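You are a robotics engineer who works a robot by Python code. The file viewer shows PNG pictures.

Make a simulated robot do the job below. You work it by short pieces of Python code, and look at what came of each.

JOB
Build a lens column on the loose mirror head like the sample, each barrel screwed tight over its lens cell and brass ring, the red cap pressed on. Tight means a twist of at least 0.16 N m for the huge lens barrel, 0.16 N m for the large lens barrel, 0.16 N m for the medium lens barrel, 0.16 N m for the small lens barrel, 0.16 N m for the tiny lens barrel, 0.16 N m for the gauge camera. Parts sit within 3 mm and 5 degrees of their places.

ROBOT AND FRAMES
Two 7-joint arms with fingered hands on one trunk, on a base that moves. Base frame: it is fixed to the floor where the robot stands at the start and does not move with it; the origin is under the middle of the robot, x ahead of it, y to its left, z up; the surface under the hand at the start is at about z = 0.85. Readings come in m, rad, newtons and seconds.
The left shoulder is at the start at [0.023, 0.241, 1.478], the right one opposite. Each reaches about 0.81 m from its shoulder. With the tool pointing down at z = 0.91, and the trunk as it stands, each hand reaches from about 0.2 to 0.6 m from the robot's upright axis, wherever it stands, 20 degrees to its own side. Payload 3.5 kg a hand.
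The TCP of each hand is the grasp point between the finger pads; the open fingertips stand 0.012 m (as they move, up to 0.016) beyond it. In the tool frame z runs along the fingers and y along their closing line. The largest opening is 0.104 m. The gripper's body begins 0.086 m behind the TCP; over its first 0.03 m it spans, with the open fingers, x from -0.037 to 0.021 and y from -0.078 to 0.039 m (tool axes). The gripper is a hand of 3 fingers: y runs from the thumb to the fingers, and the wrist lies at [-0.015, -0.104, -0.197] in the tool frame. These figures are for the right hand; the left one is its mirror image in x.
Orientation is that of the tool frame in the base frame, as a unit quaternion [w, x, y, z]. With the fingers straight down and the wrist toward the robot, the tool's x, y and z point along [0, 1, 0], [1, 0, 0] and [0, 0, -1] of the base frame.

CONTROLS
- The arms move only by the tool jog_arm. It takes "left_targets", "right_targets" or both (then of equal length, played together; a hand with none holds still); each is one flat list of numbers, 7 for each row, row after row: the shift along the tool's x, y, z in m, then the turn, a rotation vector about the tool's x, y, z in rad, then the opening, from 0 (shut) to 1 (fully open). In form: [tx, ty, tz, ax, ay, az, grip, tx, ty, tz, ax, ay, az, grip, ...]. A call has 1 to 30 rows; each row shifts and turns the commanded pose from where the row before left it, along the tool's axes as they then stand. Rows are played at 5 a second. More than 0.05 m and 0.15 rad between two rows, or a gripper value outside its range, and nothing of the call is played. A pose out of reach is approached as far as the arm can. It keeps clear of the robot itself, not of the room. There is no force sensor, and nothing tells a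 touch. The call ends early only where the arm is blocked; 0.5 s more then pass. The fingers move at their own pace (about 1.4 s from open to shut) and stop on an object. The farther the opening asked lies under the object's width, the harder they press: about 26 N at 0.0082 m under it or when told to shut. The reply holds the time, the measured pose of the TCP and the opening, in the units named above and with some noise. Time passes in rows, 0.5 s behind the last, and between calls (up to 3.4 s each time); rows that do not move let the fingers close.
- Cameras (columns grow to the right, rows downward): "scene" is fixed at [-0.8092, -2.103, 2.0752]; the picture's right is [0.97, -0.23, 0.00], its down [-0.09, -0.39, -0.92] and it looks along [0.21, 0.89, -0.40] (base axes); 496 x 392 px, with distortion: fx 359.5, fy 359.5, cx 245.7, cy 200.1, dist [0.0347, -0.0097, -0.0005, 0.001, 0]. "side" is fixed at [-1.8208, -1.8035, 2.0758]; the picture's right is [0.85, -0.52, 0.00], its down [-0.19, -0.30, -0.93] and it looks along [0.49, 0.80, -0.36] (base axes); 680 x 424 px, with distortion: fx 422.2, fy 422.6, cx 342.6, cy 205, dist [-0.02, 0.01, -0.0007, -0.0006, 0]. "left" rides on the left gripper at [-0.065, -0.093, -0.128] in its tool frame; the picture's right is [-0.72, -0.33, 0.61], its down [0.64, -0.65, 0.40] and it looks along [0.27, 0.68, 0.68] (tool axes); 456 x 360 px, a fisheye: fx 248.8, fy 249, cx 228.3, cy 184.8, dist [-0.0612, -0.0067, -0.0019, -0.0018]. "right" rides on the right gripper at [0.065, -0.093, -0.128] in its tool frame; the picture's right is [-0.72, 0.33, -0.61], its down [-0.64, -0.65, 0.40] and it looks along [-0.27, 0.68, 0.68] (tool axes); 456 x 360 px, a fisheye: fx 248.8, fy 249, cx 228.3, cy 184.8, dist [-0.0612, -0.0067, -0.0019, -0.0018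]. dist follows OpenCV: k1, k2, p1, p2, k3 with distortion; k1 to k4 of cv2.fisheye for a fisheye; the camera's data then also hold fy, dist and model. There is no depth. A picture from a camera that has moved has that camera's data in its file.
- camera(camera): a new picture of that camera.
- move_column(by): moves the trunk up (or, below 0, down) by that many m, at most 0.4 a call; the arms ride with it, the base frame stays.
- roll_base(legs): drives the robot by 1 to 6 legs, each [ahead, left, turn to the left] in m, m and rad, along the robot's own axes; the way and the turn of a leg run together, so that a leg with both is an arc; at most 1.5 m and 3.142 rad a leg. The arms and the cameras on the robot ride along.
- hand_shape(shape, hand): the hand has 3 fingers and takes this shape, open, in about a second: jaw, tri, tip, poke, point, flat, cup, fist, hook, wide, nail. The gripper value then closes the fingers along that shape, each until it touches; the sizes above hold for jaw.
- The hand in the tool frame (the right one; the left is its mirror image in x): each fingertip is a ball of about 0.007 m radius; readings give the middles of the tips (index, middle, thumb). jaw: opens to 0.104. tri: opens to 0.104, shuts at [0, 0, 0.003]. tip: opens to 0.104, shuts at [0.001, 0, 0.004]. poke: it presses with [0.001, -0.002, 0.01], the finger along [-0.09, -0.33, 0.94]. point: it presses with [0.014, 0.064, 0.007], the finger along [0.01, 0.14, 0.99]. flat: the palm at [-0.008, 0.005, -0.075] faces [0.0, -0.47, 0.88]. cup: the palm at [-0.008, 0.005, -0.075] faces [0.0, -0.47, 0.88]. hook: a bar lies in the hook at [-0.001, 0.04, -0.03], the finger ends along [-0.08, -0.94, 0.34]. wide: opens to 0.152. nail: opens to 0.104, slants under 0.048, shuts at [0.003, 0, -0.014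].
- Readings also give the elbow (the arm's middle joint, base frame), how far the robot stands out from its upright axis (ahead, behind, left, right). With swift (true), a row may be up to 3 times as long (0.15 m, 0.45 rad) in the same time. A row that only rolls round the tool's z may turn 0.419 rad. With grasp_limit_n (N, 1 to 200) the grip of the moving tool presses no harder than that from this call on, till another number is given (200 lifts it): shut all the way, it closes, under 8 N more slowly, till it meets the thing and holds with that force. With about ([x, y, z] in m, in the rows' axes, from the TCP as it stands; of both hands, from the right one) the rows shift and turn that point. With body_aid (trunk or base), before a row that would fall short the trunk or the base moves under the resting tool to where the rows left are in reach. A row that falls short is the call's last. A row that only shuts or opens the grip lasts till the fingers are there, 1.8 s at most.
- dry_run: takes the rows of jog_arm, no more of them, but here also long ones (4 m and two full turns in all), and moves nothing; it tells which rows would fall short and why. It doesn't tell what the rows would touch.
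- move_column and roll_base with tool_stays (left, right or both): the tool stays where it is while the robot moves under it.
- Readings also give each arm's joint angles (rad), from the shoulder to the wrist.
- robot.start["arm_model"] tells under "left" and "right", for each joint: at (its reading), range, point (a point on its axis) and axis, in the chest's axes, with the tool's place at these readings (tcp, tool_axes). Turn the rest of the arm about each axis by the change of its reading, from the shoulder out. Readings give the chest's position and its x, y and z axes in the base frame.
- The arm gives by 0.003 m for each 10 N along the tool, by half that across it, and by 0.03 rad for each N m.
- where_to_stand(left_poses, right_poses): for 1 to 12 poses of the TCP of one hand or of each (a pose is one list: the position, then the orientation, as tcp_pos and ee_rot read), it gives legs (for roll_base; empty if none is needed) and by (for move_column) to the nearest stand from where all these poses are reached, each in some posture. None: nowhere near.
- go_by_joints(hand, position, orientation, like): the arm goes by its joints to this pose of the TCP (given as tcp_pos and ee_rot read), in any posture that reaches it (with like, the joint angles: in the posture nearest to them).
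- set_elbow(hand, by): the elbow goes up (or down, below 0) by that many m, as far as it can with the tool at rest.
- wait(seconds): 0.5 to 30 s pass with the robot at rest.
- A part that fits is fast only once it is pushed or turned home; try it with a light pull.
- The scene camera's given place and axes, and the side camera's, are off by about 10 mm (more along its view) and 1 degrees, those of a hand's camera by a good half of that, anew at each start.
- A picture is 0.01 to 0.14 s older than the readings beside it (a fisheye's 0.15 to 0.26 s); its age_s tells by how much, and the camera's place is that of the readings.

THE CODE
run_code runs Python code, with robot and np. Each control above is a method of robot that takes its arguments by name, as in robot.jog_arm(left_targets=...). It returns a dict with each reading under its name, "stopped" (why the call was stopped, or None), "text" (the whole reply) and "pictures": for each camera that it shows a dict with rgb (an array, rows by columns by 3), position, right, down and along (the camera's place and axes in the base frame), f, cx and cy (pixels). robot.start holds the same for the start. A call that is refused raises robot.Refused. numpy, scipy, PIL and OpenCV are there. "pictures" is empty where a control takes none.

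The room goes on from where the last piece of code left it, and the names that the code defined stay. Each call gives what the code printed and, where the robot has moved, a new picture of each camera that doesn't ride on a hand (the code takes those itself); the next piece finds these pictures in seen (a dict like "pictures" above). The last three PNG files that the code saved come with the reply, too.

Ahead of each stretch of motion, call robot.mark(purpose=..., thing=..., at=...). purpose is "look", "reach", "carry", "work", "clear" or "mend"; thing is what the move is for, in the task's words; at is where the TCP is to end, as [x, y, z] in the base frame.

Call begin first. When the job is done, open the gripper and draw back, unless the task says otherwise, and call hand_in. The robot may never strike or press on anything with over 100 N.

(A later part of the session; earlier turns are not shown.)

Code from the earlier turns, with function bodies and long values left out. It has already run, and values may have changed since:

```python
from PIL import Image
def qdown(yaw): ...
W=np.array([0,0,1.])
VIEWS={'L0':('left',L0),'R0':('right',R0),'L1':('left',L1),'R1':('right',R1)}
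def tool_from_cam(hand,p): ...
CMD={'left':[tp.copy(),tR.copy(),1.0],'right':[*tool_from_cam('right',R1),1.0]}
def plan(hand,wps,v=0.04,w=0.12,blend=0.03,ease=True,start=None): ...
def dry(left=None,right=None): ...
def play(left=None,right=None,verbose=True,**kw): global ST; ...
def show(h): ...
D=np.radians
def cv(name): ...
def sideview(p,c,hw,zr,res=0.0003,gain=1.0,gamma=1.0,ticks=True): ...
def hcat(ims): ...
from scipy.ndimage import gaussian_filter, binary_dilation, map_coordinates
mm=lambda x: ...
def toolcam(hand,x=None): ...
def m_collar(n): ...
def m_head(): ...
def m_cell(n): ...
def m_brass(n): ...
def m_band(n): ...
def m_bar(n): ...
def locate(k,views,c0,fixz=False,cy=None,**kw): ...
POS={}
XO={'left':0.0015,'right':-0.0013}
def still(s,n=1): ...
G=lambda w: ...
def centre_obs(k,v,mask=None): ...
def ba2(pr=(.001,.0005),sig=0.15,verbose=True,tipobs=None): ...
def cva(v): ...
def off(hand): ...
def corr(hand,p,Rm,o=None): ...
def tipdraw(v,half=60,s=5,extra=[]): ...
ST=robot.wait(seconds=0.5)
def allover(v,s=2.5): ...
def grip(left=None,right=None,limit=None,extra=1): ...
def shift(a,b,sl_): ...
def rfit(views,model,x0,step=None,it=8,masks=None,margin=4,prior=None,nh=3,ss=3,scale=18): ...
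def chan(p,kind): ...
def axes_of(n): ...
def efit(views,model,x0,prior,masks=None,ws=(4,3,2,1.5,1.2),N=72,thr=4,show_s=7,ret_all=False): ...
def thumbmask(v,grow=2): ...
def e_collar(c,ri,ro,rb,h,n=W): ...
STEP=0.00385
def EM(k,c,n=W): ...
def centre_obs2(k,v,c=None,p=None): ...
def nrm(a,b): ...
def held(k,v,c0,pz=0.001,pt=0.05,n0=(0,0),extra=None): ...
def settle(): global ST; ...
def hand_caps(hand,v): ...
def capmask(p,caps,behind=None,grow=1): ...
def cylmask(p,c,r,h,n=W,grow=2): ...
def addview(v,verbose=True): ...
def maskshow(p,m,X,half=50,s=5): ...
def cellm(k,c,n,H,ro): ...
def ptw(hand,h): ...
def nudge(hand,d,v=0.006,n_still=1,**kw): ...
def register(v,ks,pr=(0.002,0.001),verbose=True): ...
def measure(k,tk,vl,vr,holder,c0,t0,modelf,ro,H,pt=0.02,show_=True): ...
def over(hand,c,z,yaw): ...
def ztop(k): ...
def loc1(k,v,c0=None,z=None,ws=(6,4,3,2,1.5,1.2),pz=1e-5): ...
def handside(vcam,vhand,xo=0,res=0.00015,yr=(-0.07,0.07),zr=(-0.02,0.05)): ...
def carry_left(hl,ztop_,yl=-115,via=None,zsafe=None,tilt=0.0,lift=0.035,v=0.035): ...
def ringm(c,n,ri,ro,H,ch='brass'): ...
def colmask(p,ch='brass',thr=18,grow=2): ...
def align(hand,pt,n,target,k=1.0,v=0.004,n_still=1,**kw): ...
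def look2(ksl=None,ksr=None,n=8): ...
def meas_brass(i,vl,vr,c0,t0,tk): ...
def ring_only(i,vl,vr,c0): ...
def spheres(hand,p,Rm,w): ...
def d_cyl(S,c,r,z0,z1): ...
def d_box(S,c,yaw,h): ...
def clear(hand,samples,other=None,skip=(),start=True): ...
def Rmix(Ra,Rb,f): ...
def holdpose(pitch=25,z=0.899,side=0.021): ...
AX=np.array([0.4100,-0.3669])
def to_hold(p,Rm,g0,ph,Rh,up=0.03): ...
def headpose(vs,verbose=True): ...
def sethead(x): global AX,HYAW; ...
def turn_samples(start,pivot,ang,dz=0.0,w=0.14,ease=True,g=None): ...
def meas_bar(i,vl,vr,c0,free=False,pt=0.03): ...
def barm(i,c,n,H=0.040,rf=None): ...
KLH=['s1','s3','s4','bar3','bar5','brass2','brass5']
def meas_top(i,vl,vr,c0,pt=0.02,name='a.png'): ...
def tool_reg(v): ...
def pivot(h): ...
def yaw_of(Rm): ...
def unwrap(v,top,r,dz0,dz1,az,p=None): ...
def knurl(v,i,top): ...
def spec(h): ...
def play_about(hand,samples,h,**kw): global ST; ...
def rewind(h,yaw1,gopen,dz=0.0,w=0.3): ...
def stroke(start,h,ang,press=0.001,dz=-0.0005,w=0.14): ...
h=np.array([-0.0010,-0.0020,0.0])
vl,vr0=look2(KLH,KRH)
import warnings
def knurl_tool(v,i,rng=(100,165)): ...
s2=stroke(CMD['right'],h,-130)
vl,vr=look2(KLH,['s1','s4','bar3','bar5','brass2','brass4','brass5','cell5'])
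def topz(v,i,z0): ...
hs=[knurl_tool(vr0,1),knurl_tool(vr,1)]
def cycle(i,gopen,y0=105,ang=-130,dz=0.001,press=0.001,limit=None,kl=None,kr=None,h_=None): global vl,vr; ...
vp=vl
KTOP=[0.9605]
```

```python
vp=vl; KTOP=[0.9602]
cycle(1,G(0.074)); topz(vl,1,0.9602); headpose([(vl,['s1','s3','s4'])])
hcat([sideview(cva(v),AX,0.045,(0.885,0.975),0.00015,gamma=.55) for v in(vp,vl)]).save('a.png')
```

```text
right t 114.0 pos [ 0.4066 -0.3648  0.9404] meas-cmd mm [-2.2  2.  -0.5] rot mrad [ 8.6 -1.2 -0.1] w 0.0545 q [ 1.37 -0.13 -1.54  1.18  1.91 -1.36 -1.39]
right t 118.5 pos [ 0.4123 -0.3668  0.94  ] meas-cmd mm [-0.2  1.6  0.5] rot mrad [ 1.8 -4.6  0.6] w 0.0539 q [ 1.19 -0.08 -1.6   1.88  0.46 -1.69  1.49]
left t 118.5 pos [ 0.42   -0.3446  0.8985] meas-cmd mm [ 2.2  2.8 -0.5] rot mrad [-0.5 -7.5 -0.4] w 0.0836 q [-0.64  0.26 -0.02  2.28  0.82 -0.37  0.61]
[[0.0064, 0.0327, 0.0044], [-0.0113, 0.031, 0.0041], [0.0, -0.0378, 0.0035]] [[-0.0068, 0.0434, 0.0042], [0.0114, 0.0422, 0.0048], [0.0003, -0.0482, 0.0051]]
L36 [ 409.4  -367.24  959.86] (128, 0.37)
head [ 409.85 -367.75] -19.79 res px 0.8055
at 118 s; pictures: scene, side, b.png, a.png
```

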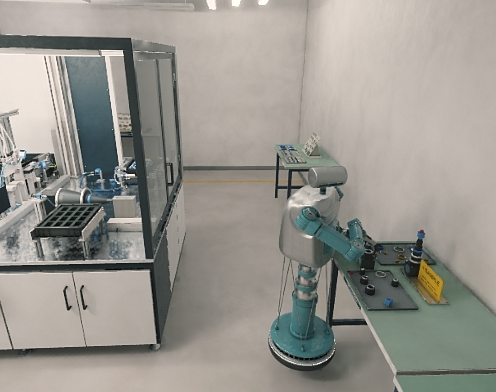

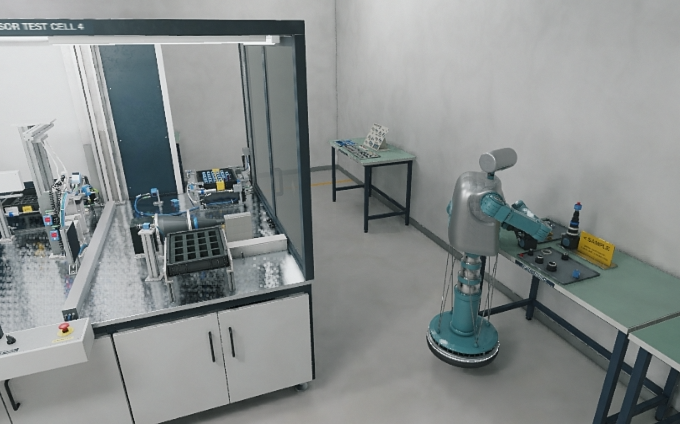

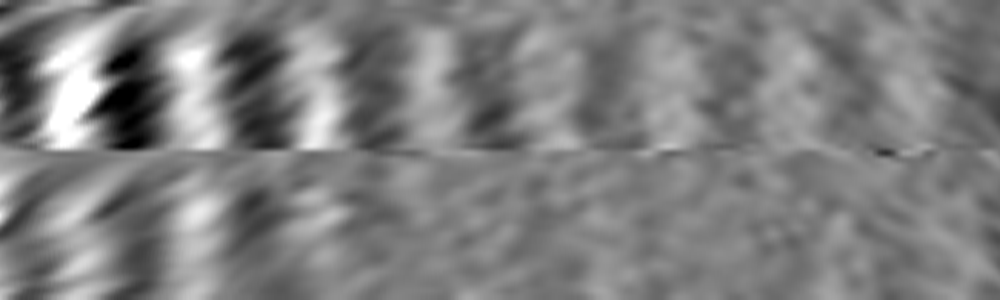

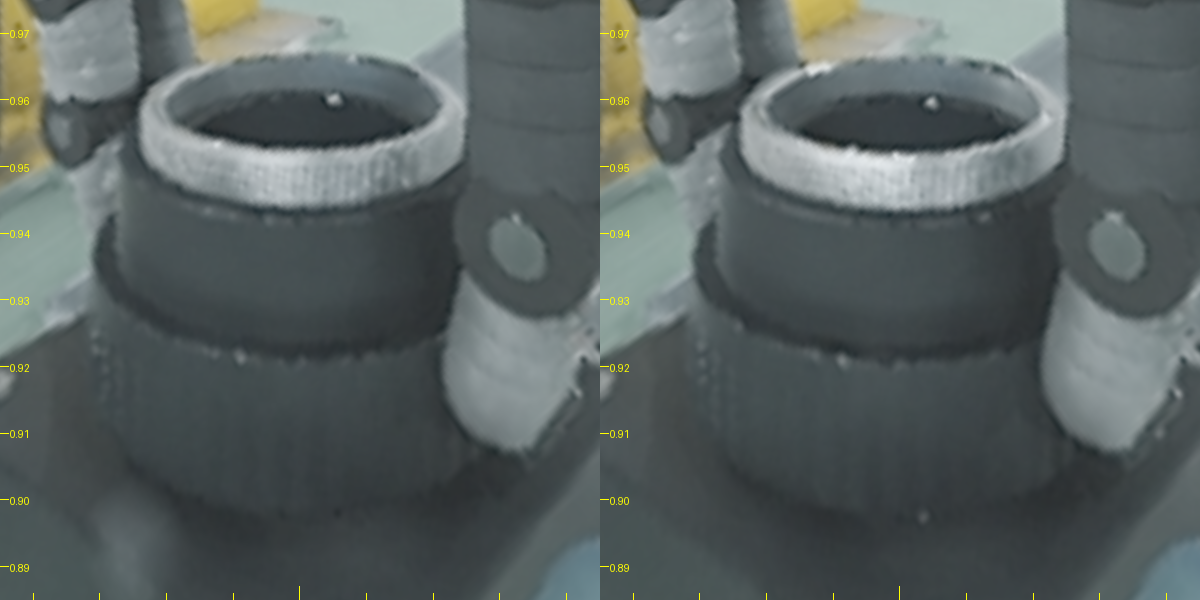

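```python
vp=vl; KTOP=[0.9597]
cycle(1,G(0.074)); topz(vl,1,0.9597); headpose([(vl,['s1','s3','s4'])])
hcat([sideview(cva(v),AX,0.045,(0.885,0.975),0.00015,gamma=.55) for v in(vp,vl)]).save('a.png')
```

```text
right t 123.4 pos [ 0.408 -0.365  0.941] meas-cmd mm [-0.8  1.9  0.5] rot mrad [ 3.  -6.6 -5.8] w 0.0549 q [ 1.37 -0.13 -1.54  1.19  1.91 -1.36 -1.38]
right t 127.9 pos [ 0.4132 -0.3671  0.9393] meas-cmd mm [0.7 1.4 0.2] rot mrad [-2.2 -6.3  1.5] w 0.0534 q [ 1.19 -0.08 -1.61  1.88  0.46 -1.69  1.49]
left t 127.9 pos [ 0.42   -0.3447  0.8987] meas-cmd mm [ 2.2  2.6 -0.3] rot mrad [-0.1 -7.3 -0.5] w 0.0836 q [-0.64  0.26 -0.02  2.28  0.81 -0.37  0.61]
[[0.006, 0.0325, 0.004], [-0.011, 0.0326, 0.0031], [0.0, -0.0378, 0.0035]] [[-0.0068, 0.0434, 0.0042], [0.0124, 0.0437, 0.0045], [0.0003, -0.0482, 0.0051]]
L38 [ 409.35 -367.25  959.65] (116, 0.3)
head [ 409.75 -367.9 ] -19.89 res px 0.8295
at 128 s; pictures: scene, side, b.png, a.png
```

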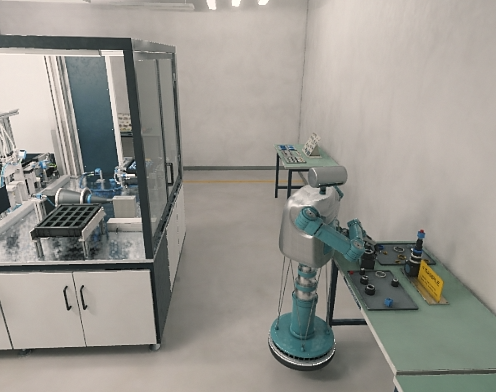

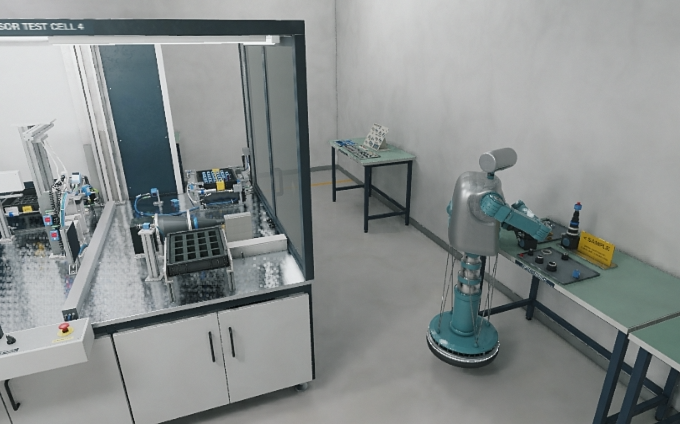

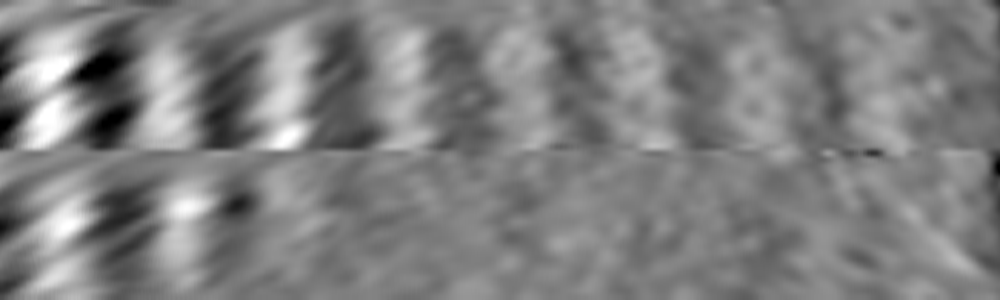

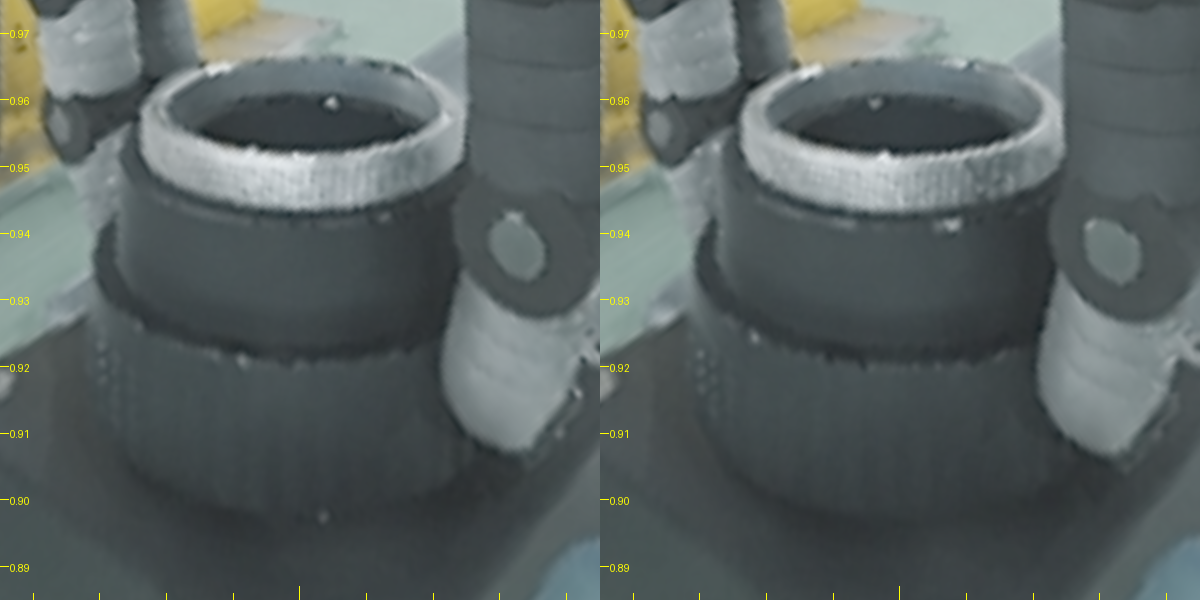

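```python
vp=vl; KTOP=[0.9594]
cycle(1,G(0.074),dz=0.0018); topz(vl,1,0.9594); headpose([(vl,['s1','s3','s4'])])
hcat([sideview(cva(v),AX,0.045,(0.885,0.975),0.00015,gamma=.55) for v in(vp,vl)]).save('a.png')
```

```text
right t 132.8 pos [ 0.4087 -0.3657  0.9412] meas-cmd mm [-0.1  1.2  0.3] rot mrad [ 6.5 -0.3 -5. ] w 0.0551 q [ 1.37 -0.13 -1.54  1.18  1.91 -1.37 -1.38]
right t 137.3 pos [ 0.4112 -0.3663  0.9419] meas-cmd mm [-1.3  2.2  2.4] rot mrad [ 1.4 -4.3 -2.8] w 0.0542 q [ 1.19 -0.08 -1.6   1.88  0.46 -1.7   1.49]
left t 137.3 pos [ 0.42   -0.3446  0.8985] meas-cmd mm [ 2.2  2.8 -0.5] rot mrad [ 0.1 -7.4  0.3] w 0.0836 q [-0.64  0.26 -0.02  2.28  0.81 -0.37  0.61]
[[0.0058, 0.0331, 0.0034], [-0.011, 0.0326, 0.0031], [0.0, -0.0378, 0.0035]] [[-0.0068, 0.0434, 0.0042], [0.0112, 0.0436, 0.0054], [0.0003, -0.0482, 0.0051]]
L40 [ 409.35 -367.26  959.2 ] (128, 0.37)
head [ 409.63 -367.72] -19.97 res px 0.6675
at 137 s; pictures: scene, side, b.png, a.png
```

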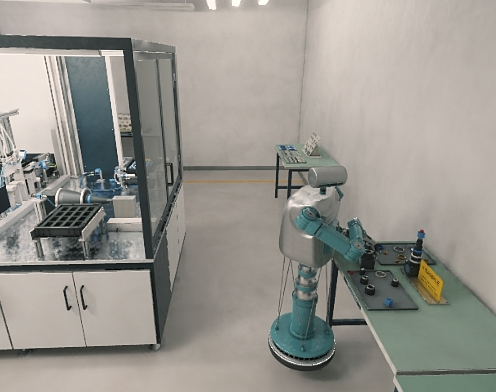

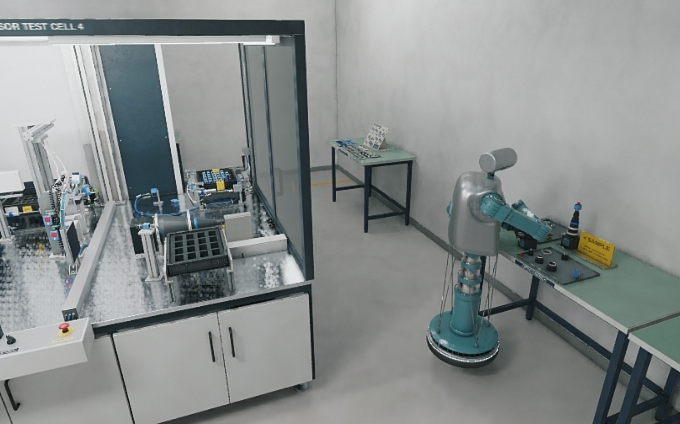

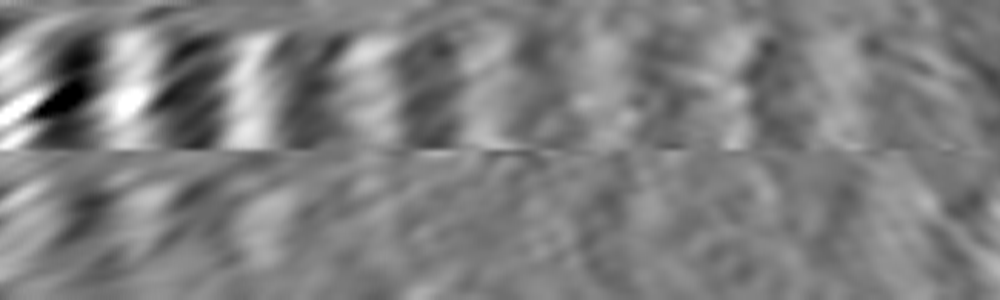

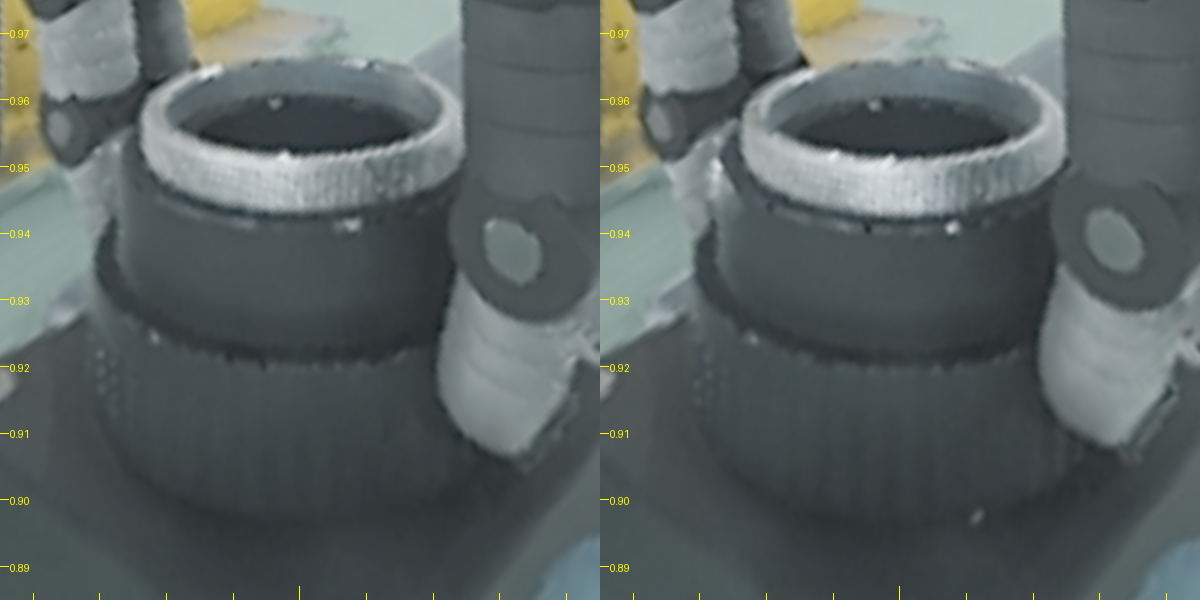

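```python
vp=vl; KTOP=[0.9590]
cycle(1,G(0.074),dz=-0.0025,press=0.0003); topz(vl,1,0.959); headpose([(vl,['s1','s3','s4'])])
hcat([sideview(cva(v),AX,0.045,(0.885,0.975),0.00015,gamma=.55) for v in(vp,vl)]).save('a.png')
```

```text
right t 142.5 pos [ 0.4083 -0.3641  0.9377] meas-cmd mm [-0.5  2.7  0.8] rot mrad [ 3.7 -3.6 -1.2] w 0.0542 q [ 1.37 -0.13 -1.55  1.18  1.91 -1.36 -1.39]
right t 147.0 pos [ 0.4121 -0.3681  0.9377] meas-cmd mm [-0.4  0.4  1.4] rot mrad [ 3.3 -8.9 -8.7] w 0.0535 q [ 1.19 -0.08 -1.61  1.88  0.46 -1.69  1.5 ]
left t 147.0 pos [ 0.4201 -0.3446  0.8984] meas-cmd mm [ 2.3  2.8 -0.6] rot mrad [ 0.1 -7.3 -0.1] w 0.0836 q [-0.64  0.26 -0.02  2.28  0.82 -0.37  0.61]
[[0.0058, 0.0324, 0.0036], [-0.0105, 0.0312, 0.0049], [0.0003, -0.0394, 0.0031]] [[-0.0068, 0.0434, 0.0042], [0.0104, 0.043, 0.0049], [0.0003, -0.0482, 0.0051]]
L42 [ 409.34 -367.24  958.92] (132, 0.42)
head [ 409.63 -367.82] -20.14 res px 0.7785000000000001
at 147 s; pictures: scene, side, b.png, a.png
```

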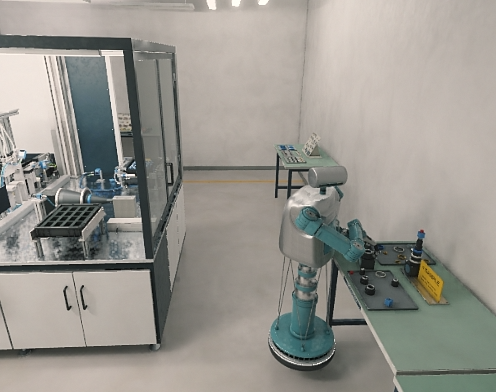

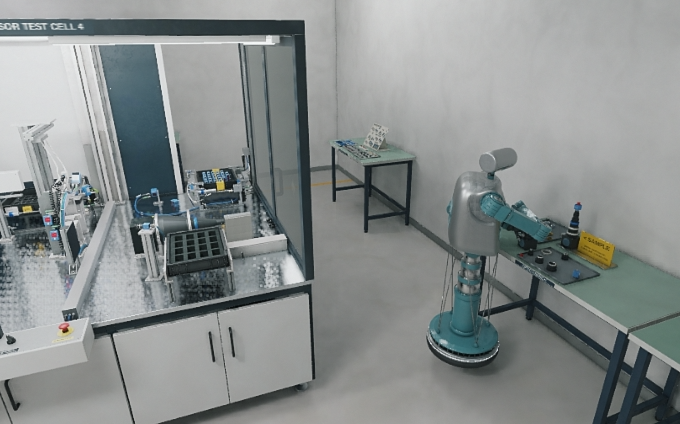

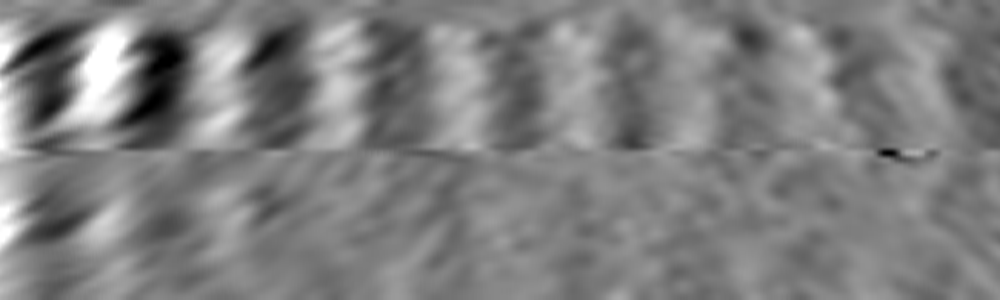

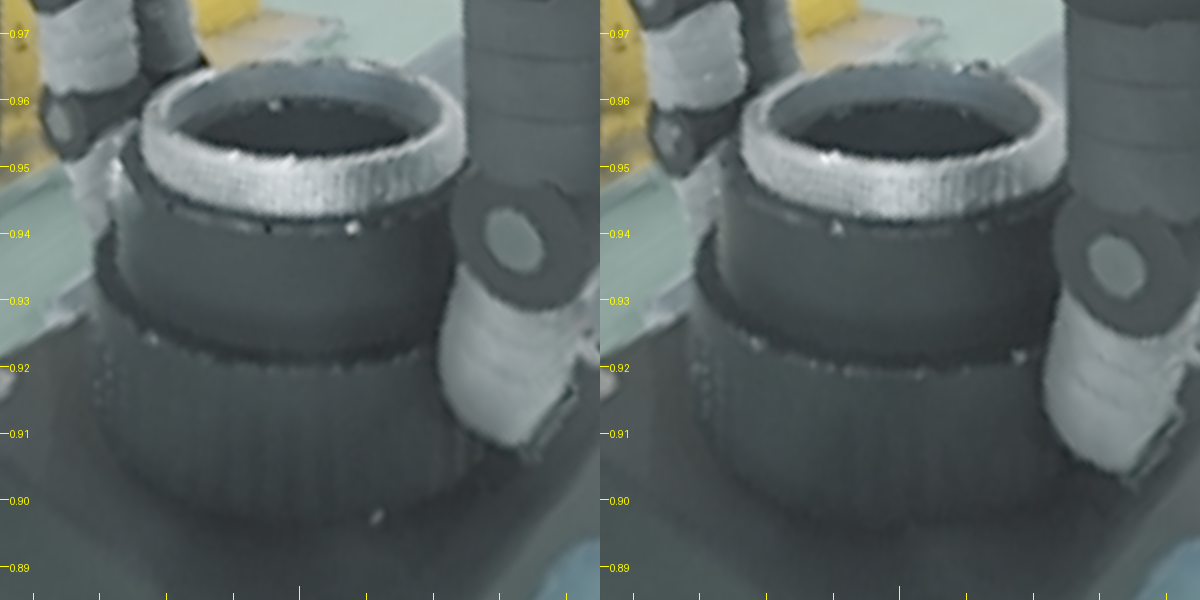

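```python
vp=vl; KTOP=[0.9587]
cycle(1,G(0.074),dz=0.001,press=0.0003); topz(vl,1,0.9587); headpose([(vl,['s1','s3','s4'])])
hcat([sideview(cva(v),AX,0.045,(0.885,0.975),0.00015,gamma=.55) for v in(vp,vl)]).save('a.png')
```

```text
right t 152.1 pos [ 0.4081 -0.3648  0.938 ] meas-cmd mm [-0.6  2.   0.7] rot mrad [ 4.9  3.  -5.5] w 0.0555 q [ 1.37 -0.13 -1.55  1.18  1.92 -1.36 -1.39]
right t 156.6 pos [ 0.4129 -0.3674  0.9377] meas-cmd mm [0.4 1.1 1.1] rot mrad [ 4.1 -6.6  2.1] w 0.0547 q [ 1.19 -0.08 -1.61  1.87  0.46 -1.68  1.5 ]
left t 156.6 pos [ 0.42   -0.3443  0.8987] meas-cmd mm [ 2.2  3.1 -0.3] rot mrad [ -1.6  -7.5 -10.4] w 0.0836 q [-0.63  0.28 -0.03  2.27  0.83 -0.37  0.6 ]
[[0.0061, 0.0311, 0.0042], [-0.0108, 0.0307, 0.0045], [0.0025, -0.039, 0.0029]] [[-0.0068, 0.0434, 0.0042], [0.0104, 0.043, 0.0049], [0.0003, -0.0482, 0.0051]]
L44 [ 408.61 -367.23  958.69] (114, 0.36)
head [ 408.94 -367.73] -21.45 res px 0.7889999999999999
at 157 s; pictures: scene, side, b.png, a.png
```

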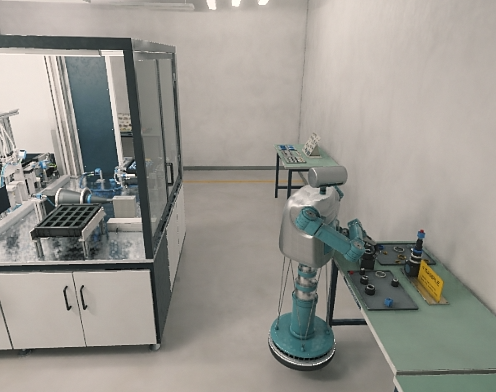

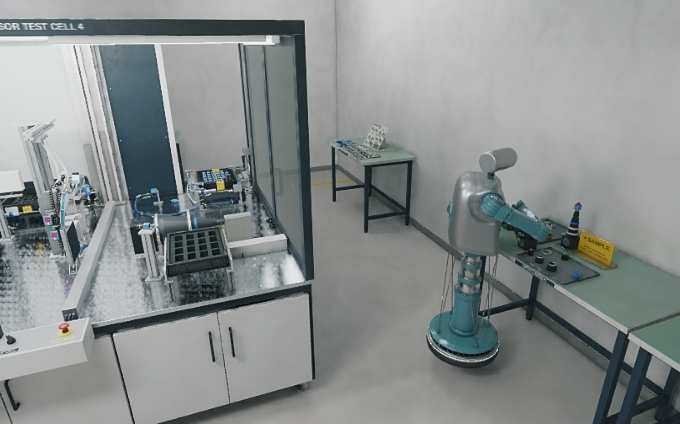

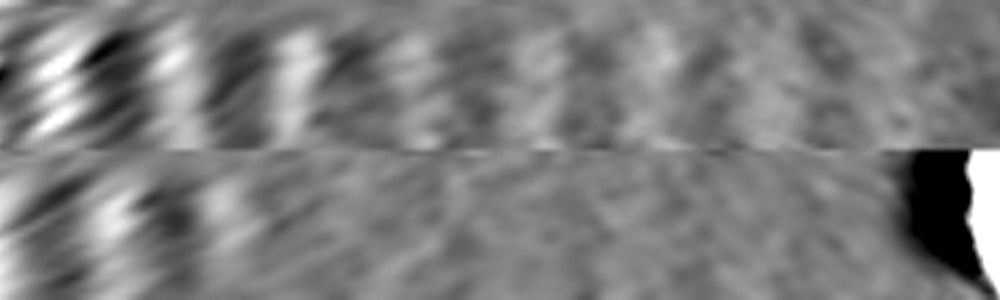

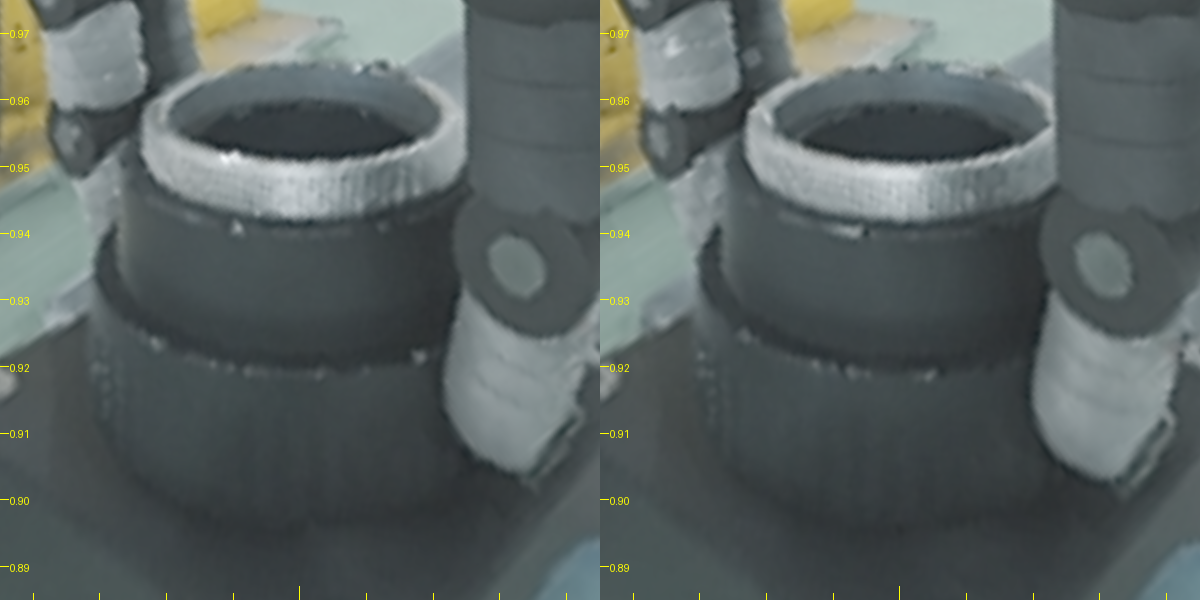

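```python
robot.mark(purpose='clear',thing='huge lens barrel',at=[float(AX[0]),float(AX[1]),0.99])
va=vl
grip(right=G(0.078),extra=2); show('left'); print(ST['left_fingertips'])
vl,vr=look2(['bar3','bar5','brass2','brass5','cell5'],['bar3','bar5','brass2','brass4','brass5','cell5'])
print('background shift',shift(VIEWS[va][1],VIEWS[vl][1],np.s_[70:150,20:160]),'vs before stroke',shift(VIEWS[vp][1],VIEWS[va][1],np.s_[70:150,20:160]))
x=headpose([(vl,['s1','s3','s4']),(vr,['s1','s4'])])
```

```text
right t 158.1 pos [ 0.4119 -0.3663  0.9378] meas-cmd mm [-0.6  2.2  1.2] rot mrad [ 2.8 -2.9 -2.3] w 0.0803 q [ 1.19 -0.08 -1.61  1.87  0.46 -1.69  1.5 ]
left t 158.1 pos [ 0.4199 -0.3443  0.8987] meas-cmd mm [ 2.1  3.1 -0.3] rot mrad [ -1.5  -7.6 -10.2] w 0.0836 q [-0.63  0.28 -0.03  2.27  0.83 -0.37  0.6 ]
[[-0.0068, 0.0434, 0.0042], [0.0104, 0.043, 0.0049], [0.0003, -0.0482, 0.0051]]
background shift [0.02495524 0.00665549] vs before stroke [-1.688585   0.2748785]
head [ 409.6  -367.58] -21.22 res px 4.672499999999999
at 158 s; pictures: scene, side
```

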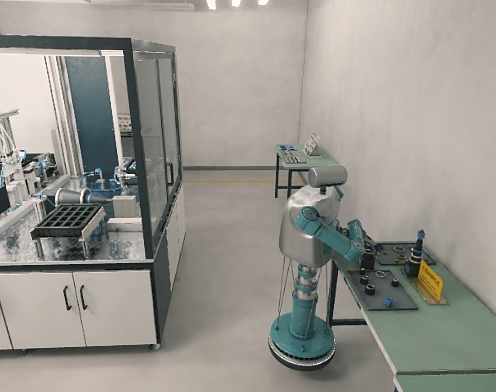

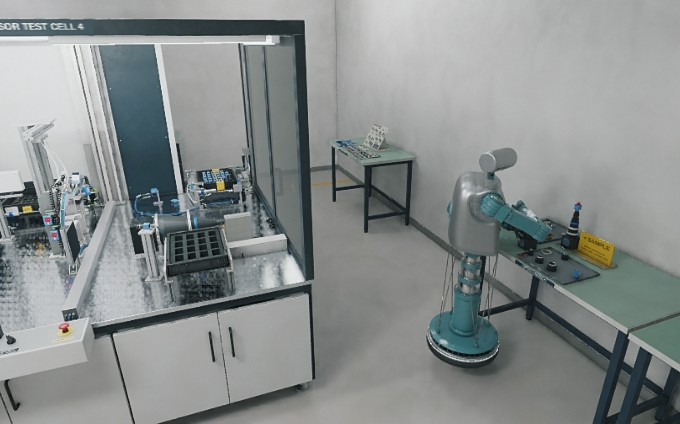

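```python
def collar_tex(v,i,top,span=55):
    p=cva(v); d=np.array(p['position'])[:2]-top[:2]; a0=np.arctan2(d[1],d[0]); a0=D(round(np.degrees(a0)/5)*5)
    az=a0+D(np.arange(-span,span,0.1))
    u=unwrap(v,top,0.0276-STEP*i,0.0012,0.0042,az); k=unwrap(v,top,0.0311-STEP*(i-1),0.022,0.036,az)
    return u-gaussian_filter(u,(0,25)),k-gaussian_filter(k,(0,30))
def cmp_tex(va,vb,i,z,name='b.png'):
    ta=topz2(va,i,z); tb=topz2(vb,i,z); A=collar_tex(va,i,ta); B=collar_tex(vb,i,tb)
    for nm,a,b in zip(('collar','knurl'),A,B):
        a=a.mean(0)[150:-150]; b=b.mean(0); cs=[np.corrcoef(a,b[150+s:len(b)-150+s])[0,1] for s in range(-149,150)]; k=int(np.argmax(cs)); print(nm,'turn %.1f deg corr %.2f'%((k-149)*0.1,cs[k]),end='; ')
    print('z',mm([ta[2],tb[2]]))
    Image.fromarray(np.clip(128+np.vstack([8*A[0],8*B[0],40*A[1],40*B[1]]),0,255).astype(np.uint8)).resize((1100,400)).save(name)
def topz2(v,i,z0):
    p=cva(v); m=thumbmask(v)|capmask(p,hand_caps('right','R'+v[1:]),np.r_[AX,z0],grow=4); d=np.r_[AX,z0]-p['position']; a=np.cross(d,W); a/=np.linalg.norm(a); c=lambda x:np.r_[AX,z0]+x[0]*a+x[1]*W
    x,sd,q,im=efit([p],lambda x:EM('bar%d'%i,c(x))[1:]+[(c(x),W,0.0245-STEP*i,1,'near','lum')],[0,0],[.003,.005],masks=[m],ws=(3,2,1.5,1.2),N=120); return c(x)
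robot.mark(purpose='work',thing='huge lens barrel',at=[float(AX[0]),float(AX[1]),0.937])
va=vl
s1=rewind(h,0,G(0.078),dz=-0.0005)[1:]; s1=s1+[(s1[-1][0],s1[-1][1],0.0)]
play_about('right',s1+stroke(s1[-1],h,-25,press=0,dz=0,w=0.1)+[],h,grasp_limit_n=13); settle(); show('right'); show('left'); print(ST['right_fingertips'],ST['left_fingertips'])
vl,vr=look2(['bar3','bar5','brass2','brass5','cell5'])
x=headpose([(va,['s1','s3','s4'])]); x=headpose([(vl,['s1','s3','s4'])])
cmp_tex(va,vl,1,0.9587)
hcat([sideview(cva(v),AX,0.045,(0.885,0.975),0.00015,gamma=.55) for v in(va,vl)]).save('a.png')
```

```text
right t 162.7 pos [ 0.4148 -0.3665  0.9387] meas-cmd mm [2.4 2.  2.6] rot mrad [ 2.8 -9.5  8.1] w 0.0529 q [ 1.18 -0.08 -1.6   1.87  0.45 -1.68  1.48]
left t 162.7 pos [ 0.419  -0.345   0.8979] meas-cmd mm [ 1.2  2.4 -1.1] rot mrad [ -1.1  -7.7 -11.2] w 0.0835 q [-0.63  0.28 -0.03  2.28  0.83 -0.37  0.6 ]
[[0.0067, 0.0303, 0.004], [-0.0113, 0.0307, 0.0034], [0.0041, -0.0394, 0.0034]] [[-0.0058, 0.042, 0.0053], [0.0104, 0.043, 0.0049], [0.0003, -0.0482, 0.0051]]
head [ 410.62 -368.07] -20.64 res px 3.1035
head [ 408.88 -367.88] -21.32 res px 2.6805
collar turn -1.9 deg corr 0.64; knurl turn -8.6 deg corr 0.51; z [958.71 958.95]
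at 163 s; pictures: scene, side, b.png, a.png
```

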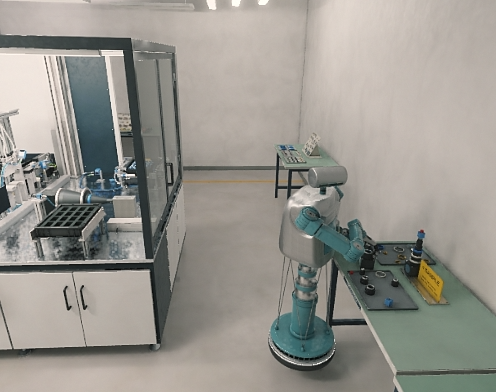

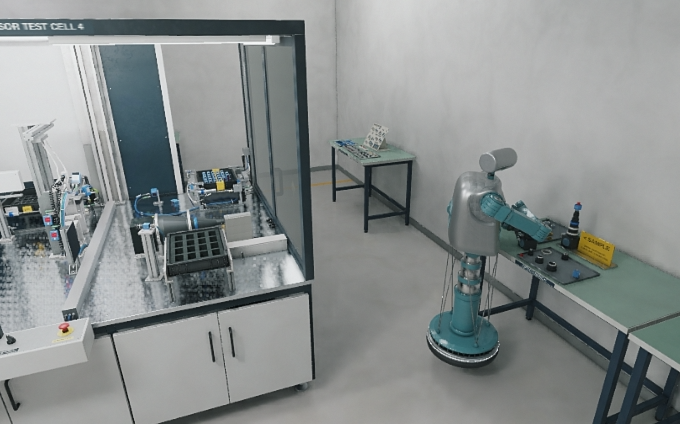

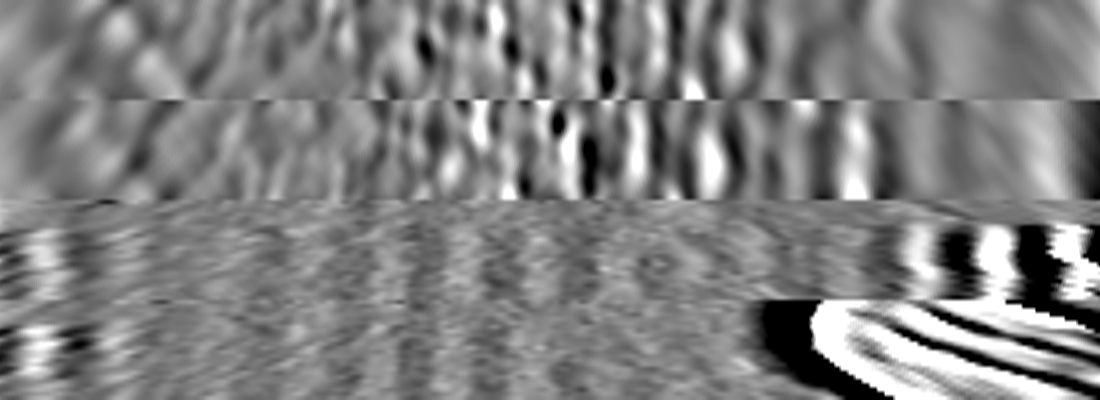

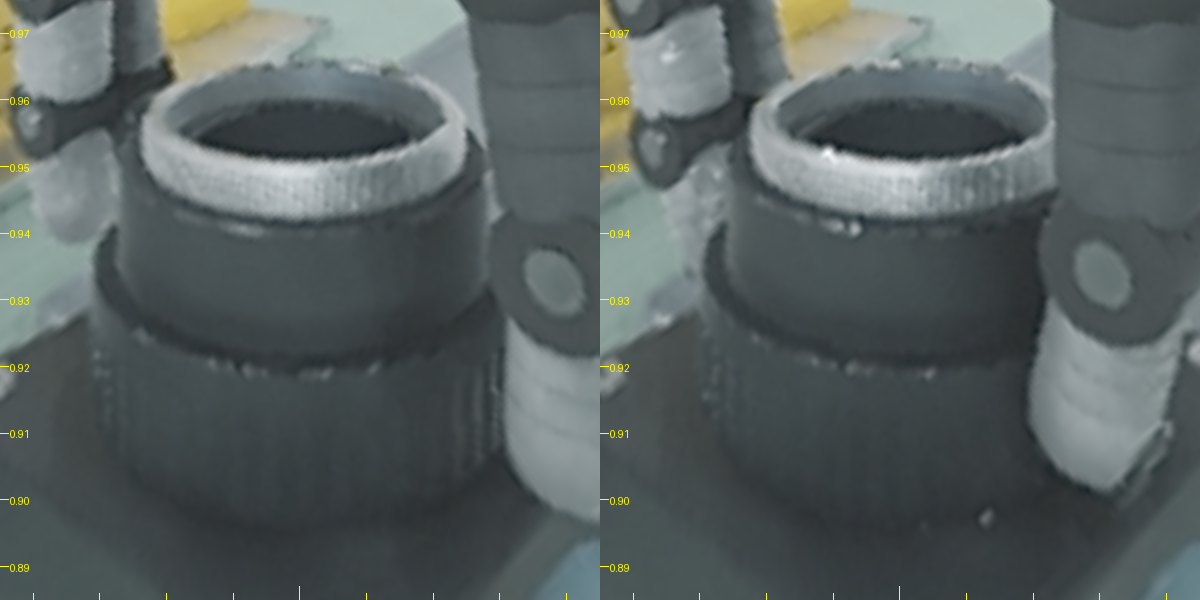

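```python
sethead([0.4093,-0.3677,D(-21.2)])
ZC={0:0.9247,1:0.9587}
COL=[(0.031,0.92,0.94),(0.0272,0.92,0.959)]
def from_hold(tp_,tR,g,pre=0.035):
    p,Rm,_=CMD['left']; back=p-0.055*Rm[:,2]
    mid=np.array([0.5*(back[0]+tp_[0])-0.01,0.5*(back[1]+tp_[1])-0.005,0.955])
    return [(p,Rm,1.0)]+plan('left',[(back,None,1.0),(mid,Rmix(Rm,tR,0.35),1.0),(tp_+[-0.015,0,pre],Rmix(Rm,tR,0.93),g),(tp_,tR,g)],start=(p,Rm,1.0),w=0.13)
tp_,tR=over('left',POS['whiteA'],0.895,-50); sl=from_hold(tp_-[0.0015,0.002,0.001],tR,G(0.084))
p,Rm,_=CMD['right']; g1=G(0.078); tq,tQ=over('right',POS['bar2'],0.925,35)
sr=[(p,Rm,g1)]+plan('right',[(p+[0,0,0.06],None,g1),(tq+[0.01,0.03,0.06],qdown(D(25)),G(0.074)),(tq-[0,0.0015,0.001],tQ,G(0.074))],start=(p,Rm,g1),blend=0.02)
clear('left',sl,sr,start=False); clear('right',sr,sl,start=False); dry(sl,sr)
```

```text
left rows 14 wrist 0.272..0.422 cube 11@0 whiteA 19@13 other 20@0 tray 25@0 column 28@0 cell4 32@13 chest 43@1
right rows 13 wrist 0.308..0.390 column 4@0 cube 5@0 other 20@0 bar2 22@12 bar3 39@12 chest 40@2 tray 58@12
dry every row is in reach
dry every row is in reach
at 163 s; pictures: scene, side
```

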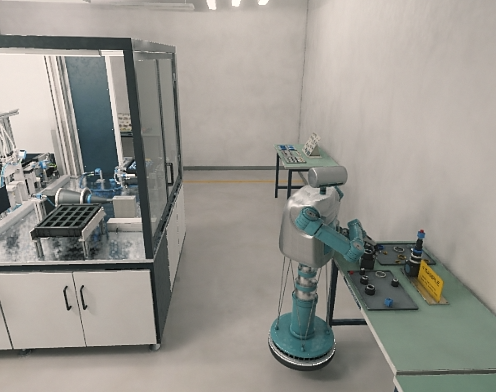

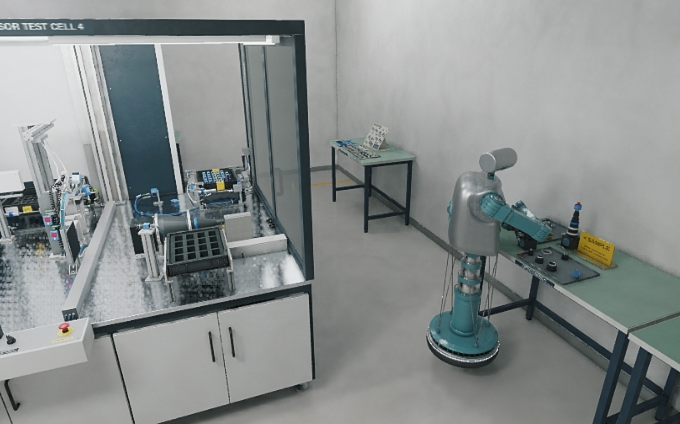

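```python
robot.mark(purpose='reach',thing='white band for the huge lens barrel, and large lens barrel',at=[0.734,-0.237,0.867])
play(still([tuple(CMD['left'])]+sl,1),still([sr[0]]+sr,1),verbose=False); settle(); show('left'); show('right')
vl,vr=look2()
xa,i1=loc1('whiteA',vl); xb,i2=loc1('bar2',vr,z=0.8931); hcat([i1,i2]).save('a.png')
allover(vl).save('b.png')
```

```text
left t 168.6 pos [ 0.732  -0.2402  0.8957] meas-cmd mm [-0.2  2.1  1.7] rot mrad [ 6.3 -1.3  0.6] w 0.0852 q [ 0.24  1.15 -0.28  1.71  1.02 -0.88  0.2 ]
right t 168.6 pos [ 0.2776 -0.6221  0.9247] meas-cmd mm [-2.1  1.7  0.7] rot mrad [-1.1 -3.9 -7.6] w 0.0752 q [ 1.37  0.92 -1.61  1.89  1.63 -0.78 -0.55]
whiteA L47 [ 731.65 -236.02  865.5 ] (52, 0.46)
bar2 R47 [ 278.05 -623.64  893.1 ] (137, 0.17)
at 169 s; pictures: scene, side, a.png, b.png
```

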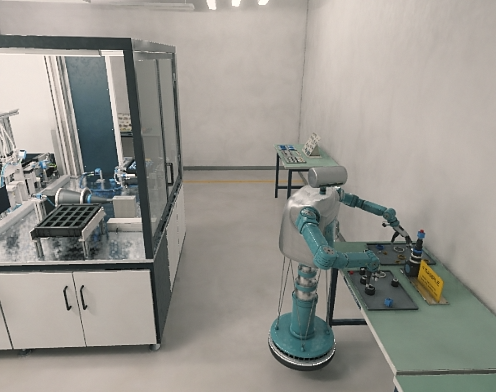

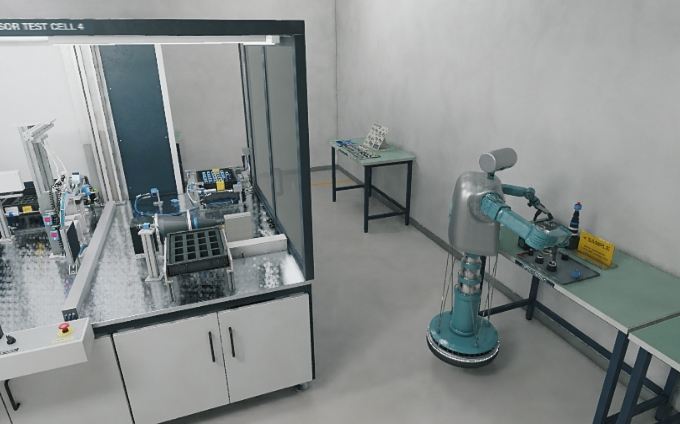

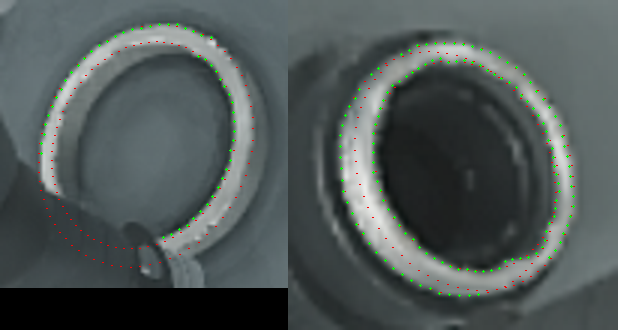

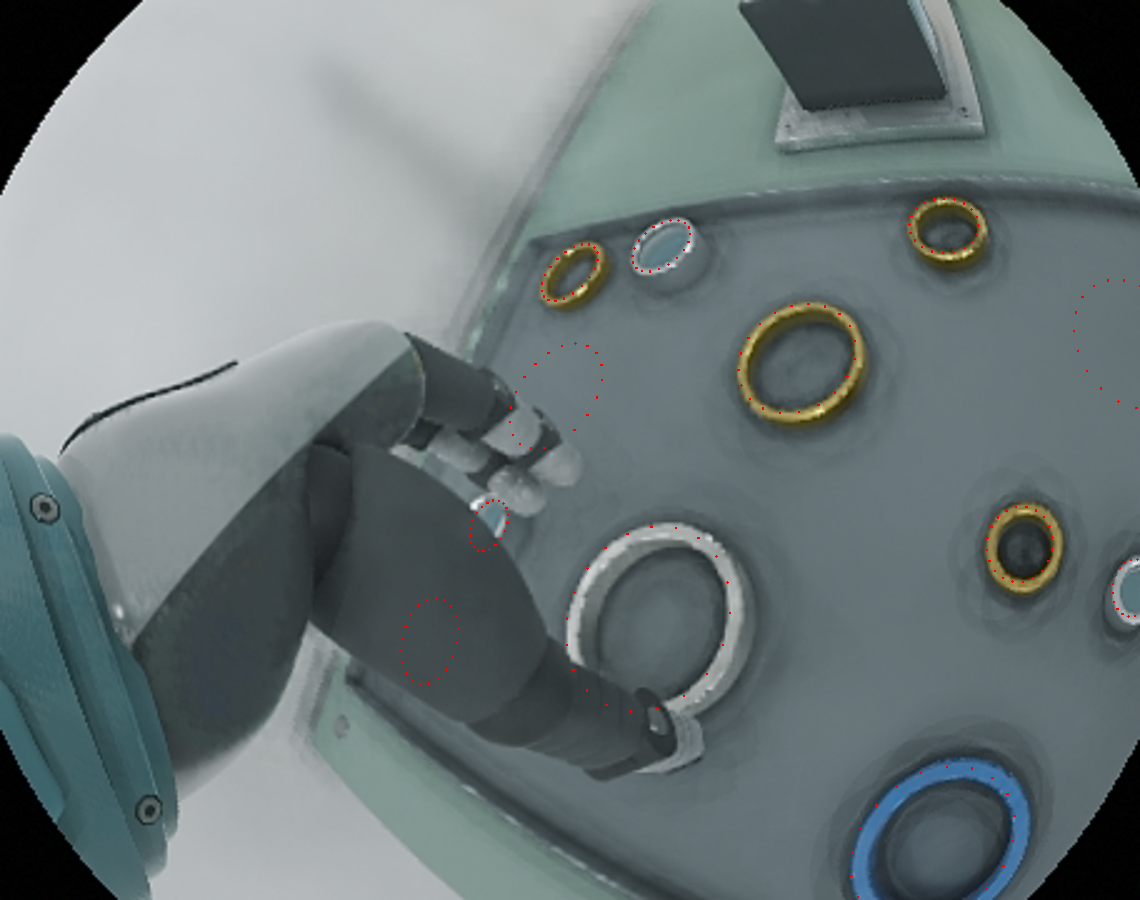

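```python
def bandm(c,n,ri,ro,H,ch='lum'):
    c=np.array(c); return [(c,n,ro,-1,'far',ch),(c,n,ri,1,'near',ch),(c,n,ri,1,'far',ch),(c,n,ro,-1,'near',ch),(c-H*n,n,ri,1,'far',ch)]
x,sd,q,im=efit([cv(vl)],lambda x:bandm(x[:3],W,x[3],x[4],x[5]),[0.7325,-0.2368,0.8645,0.0278,0.0325,0.010],[.01,.01,.001,.002,.002,.002],masks=[thumbmask(vl)],ws=(2.5,2,1.5,1.2)); print(mm(x),q); im.save('a.png')
POS['whiteA']=x[:3]; BD=[x[3],x[4]]; POS['bar2']=xb
sl=plan('left',[(*corr('left',*over('left',POS['whiteA'],0.8660,-50)),None)],v=0.012)
sr=plan('right',[(*corr('right',*over('right',POS['bar2'],0.870,35)),None)],v=0.02)
play(still(sl,1),still(sr,1))
grip(0.0,0.0,8,extra=2); print(ST['left_fingertips'],ST['right_fingertips'])
vl,vr=look2()
def held2(k,v,modelf,z,c0=None):
    hand=VIEWS[v][0]; tp_,Rt=tool_from_cam(hand,VIEWS[v][1]); c0=np.r_[(tp_+Rt@[XO[hand],-0.0025,0])[:2],z] if c0 is None else c0
    x,sd,q,im=efit([cv(v)],lambda x:modelf(x[:3],W),c0,[.005,.005,.0003],masks=[thumbmask(v)],ws=(5,3,2,1.5,1.2),thr=3); hh=Rt.T@(x-tp_); print(k,mm(x),q,'in tool',mm(hh),'level in tool',mm(Rt.T@W)[:2]); return hh,im
hl,i1=held2('whiteA',vl,lambda c,n:bandm(c,n,*BD,0.010)[:4],POS['whiteA'][2]); hr,i2=held2('bar2',vr,lambda c,n:EM('bar2',c,n),0.8931); hcat([i1,i2]).save('b.png')
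```

```text
[ 732.12 -236.72  864.51   27.82   32.75    9.66] (133, 0.25)
left t 169.8 pos [ 0.7334 -0.2382  0.8659] meas-cmd mm [1.4 3.5 1.6] rot mrad [ 3.7 -0.  -0. ] w 0.0852 q [ 0.22  1.11 -0.3   1.66  1.   -0.82  0.17]
right t 169.8 pos [ 0.2794 -0.6212  0.8698] meas-cmd mm [-1.6  1.9  0.5] rot mrad [ 1.3 -5.4 -5.5] w 0.0752 q [ 1.28  0.87 -1.66  1.79  1.62 -0.69 -0.64]
left t 172.0 pos [ 0.7334 -0.2381  0.8659] meas-cmd mm [1.4 3.5 1.6] rot mrad [ 4.1 -0.1  0.1] w 0.0606 q [ 0.22  1.11 -0.3   1.66  1.   -0.82  0.17]
right t 172.0 pos [ 0.2794 -0.6213  0.8698] meas-cmd mm [-1.6  1.9  0.6] rot mrad [ 0.8 -5.  -6.1] w 0.0481 q [ 1.28  0.87 -1.66  1.79  1.62 -0.69 -0.64]
[[-0.0053, 0.0351, 0.0043], [0.0107, 0.0354, 0.0036], [0.0002, -0.0406, 0.0035]] [[0.0067, 0.0299, 0.0042], [-0.0108, 0.03, 0.0028], [0.0001, -0.0332, 0.0026]]
whiteA [ 733.39 -235.59  864.45] (77, 0.28) in tool [ 1.62 -1.93  1.47] level in tool [-2.41  0.92]
bar2 [ 279.53 -623.25  893.17] (71, 0.28) in tool [ -1.67  -0.98 -23.34] level in tool [0.98 2.03]
at 172 s; pictures: scene, side, a.png, b.png
```

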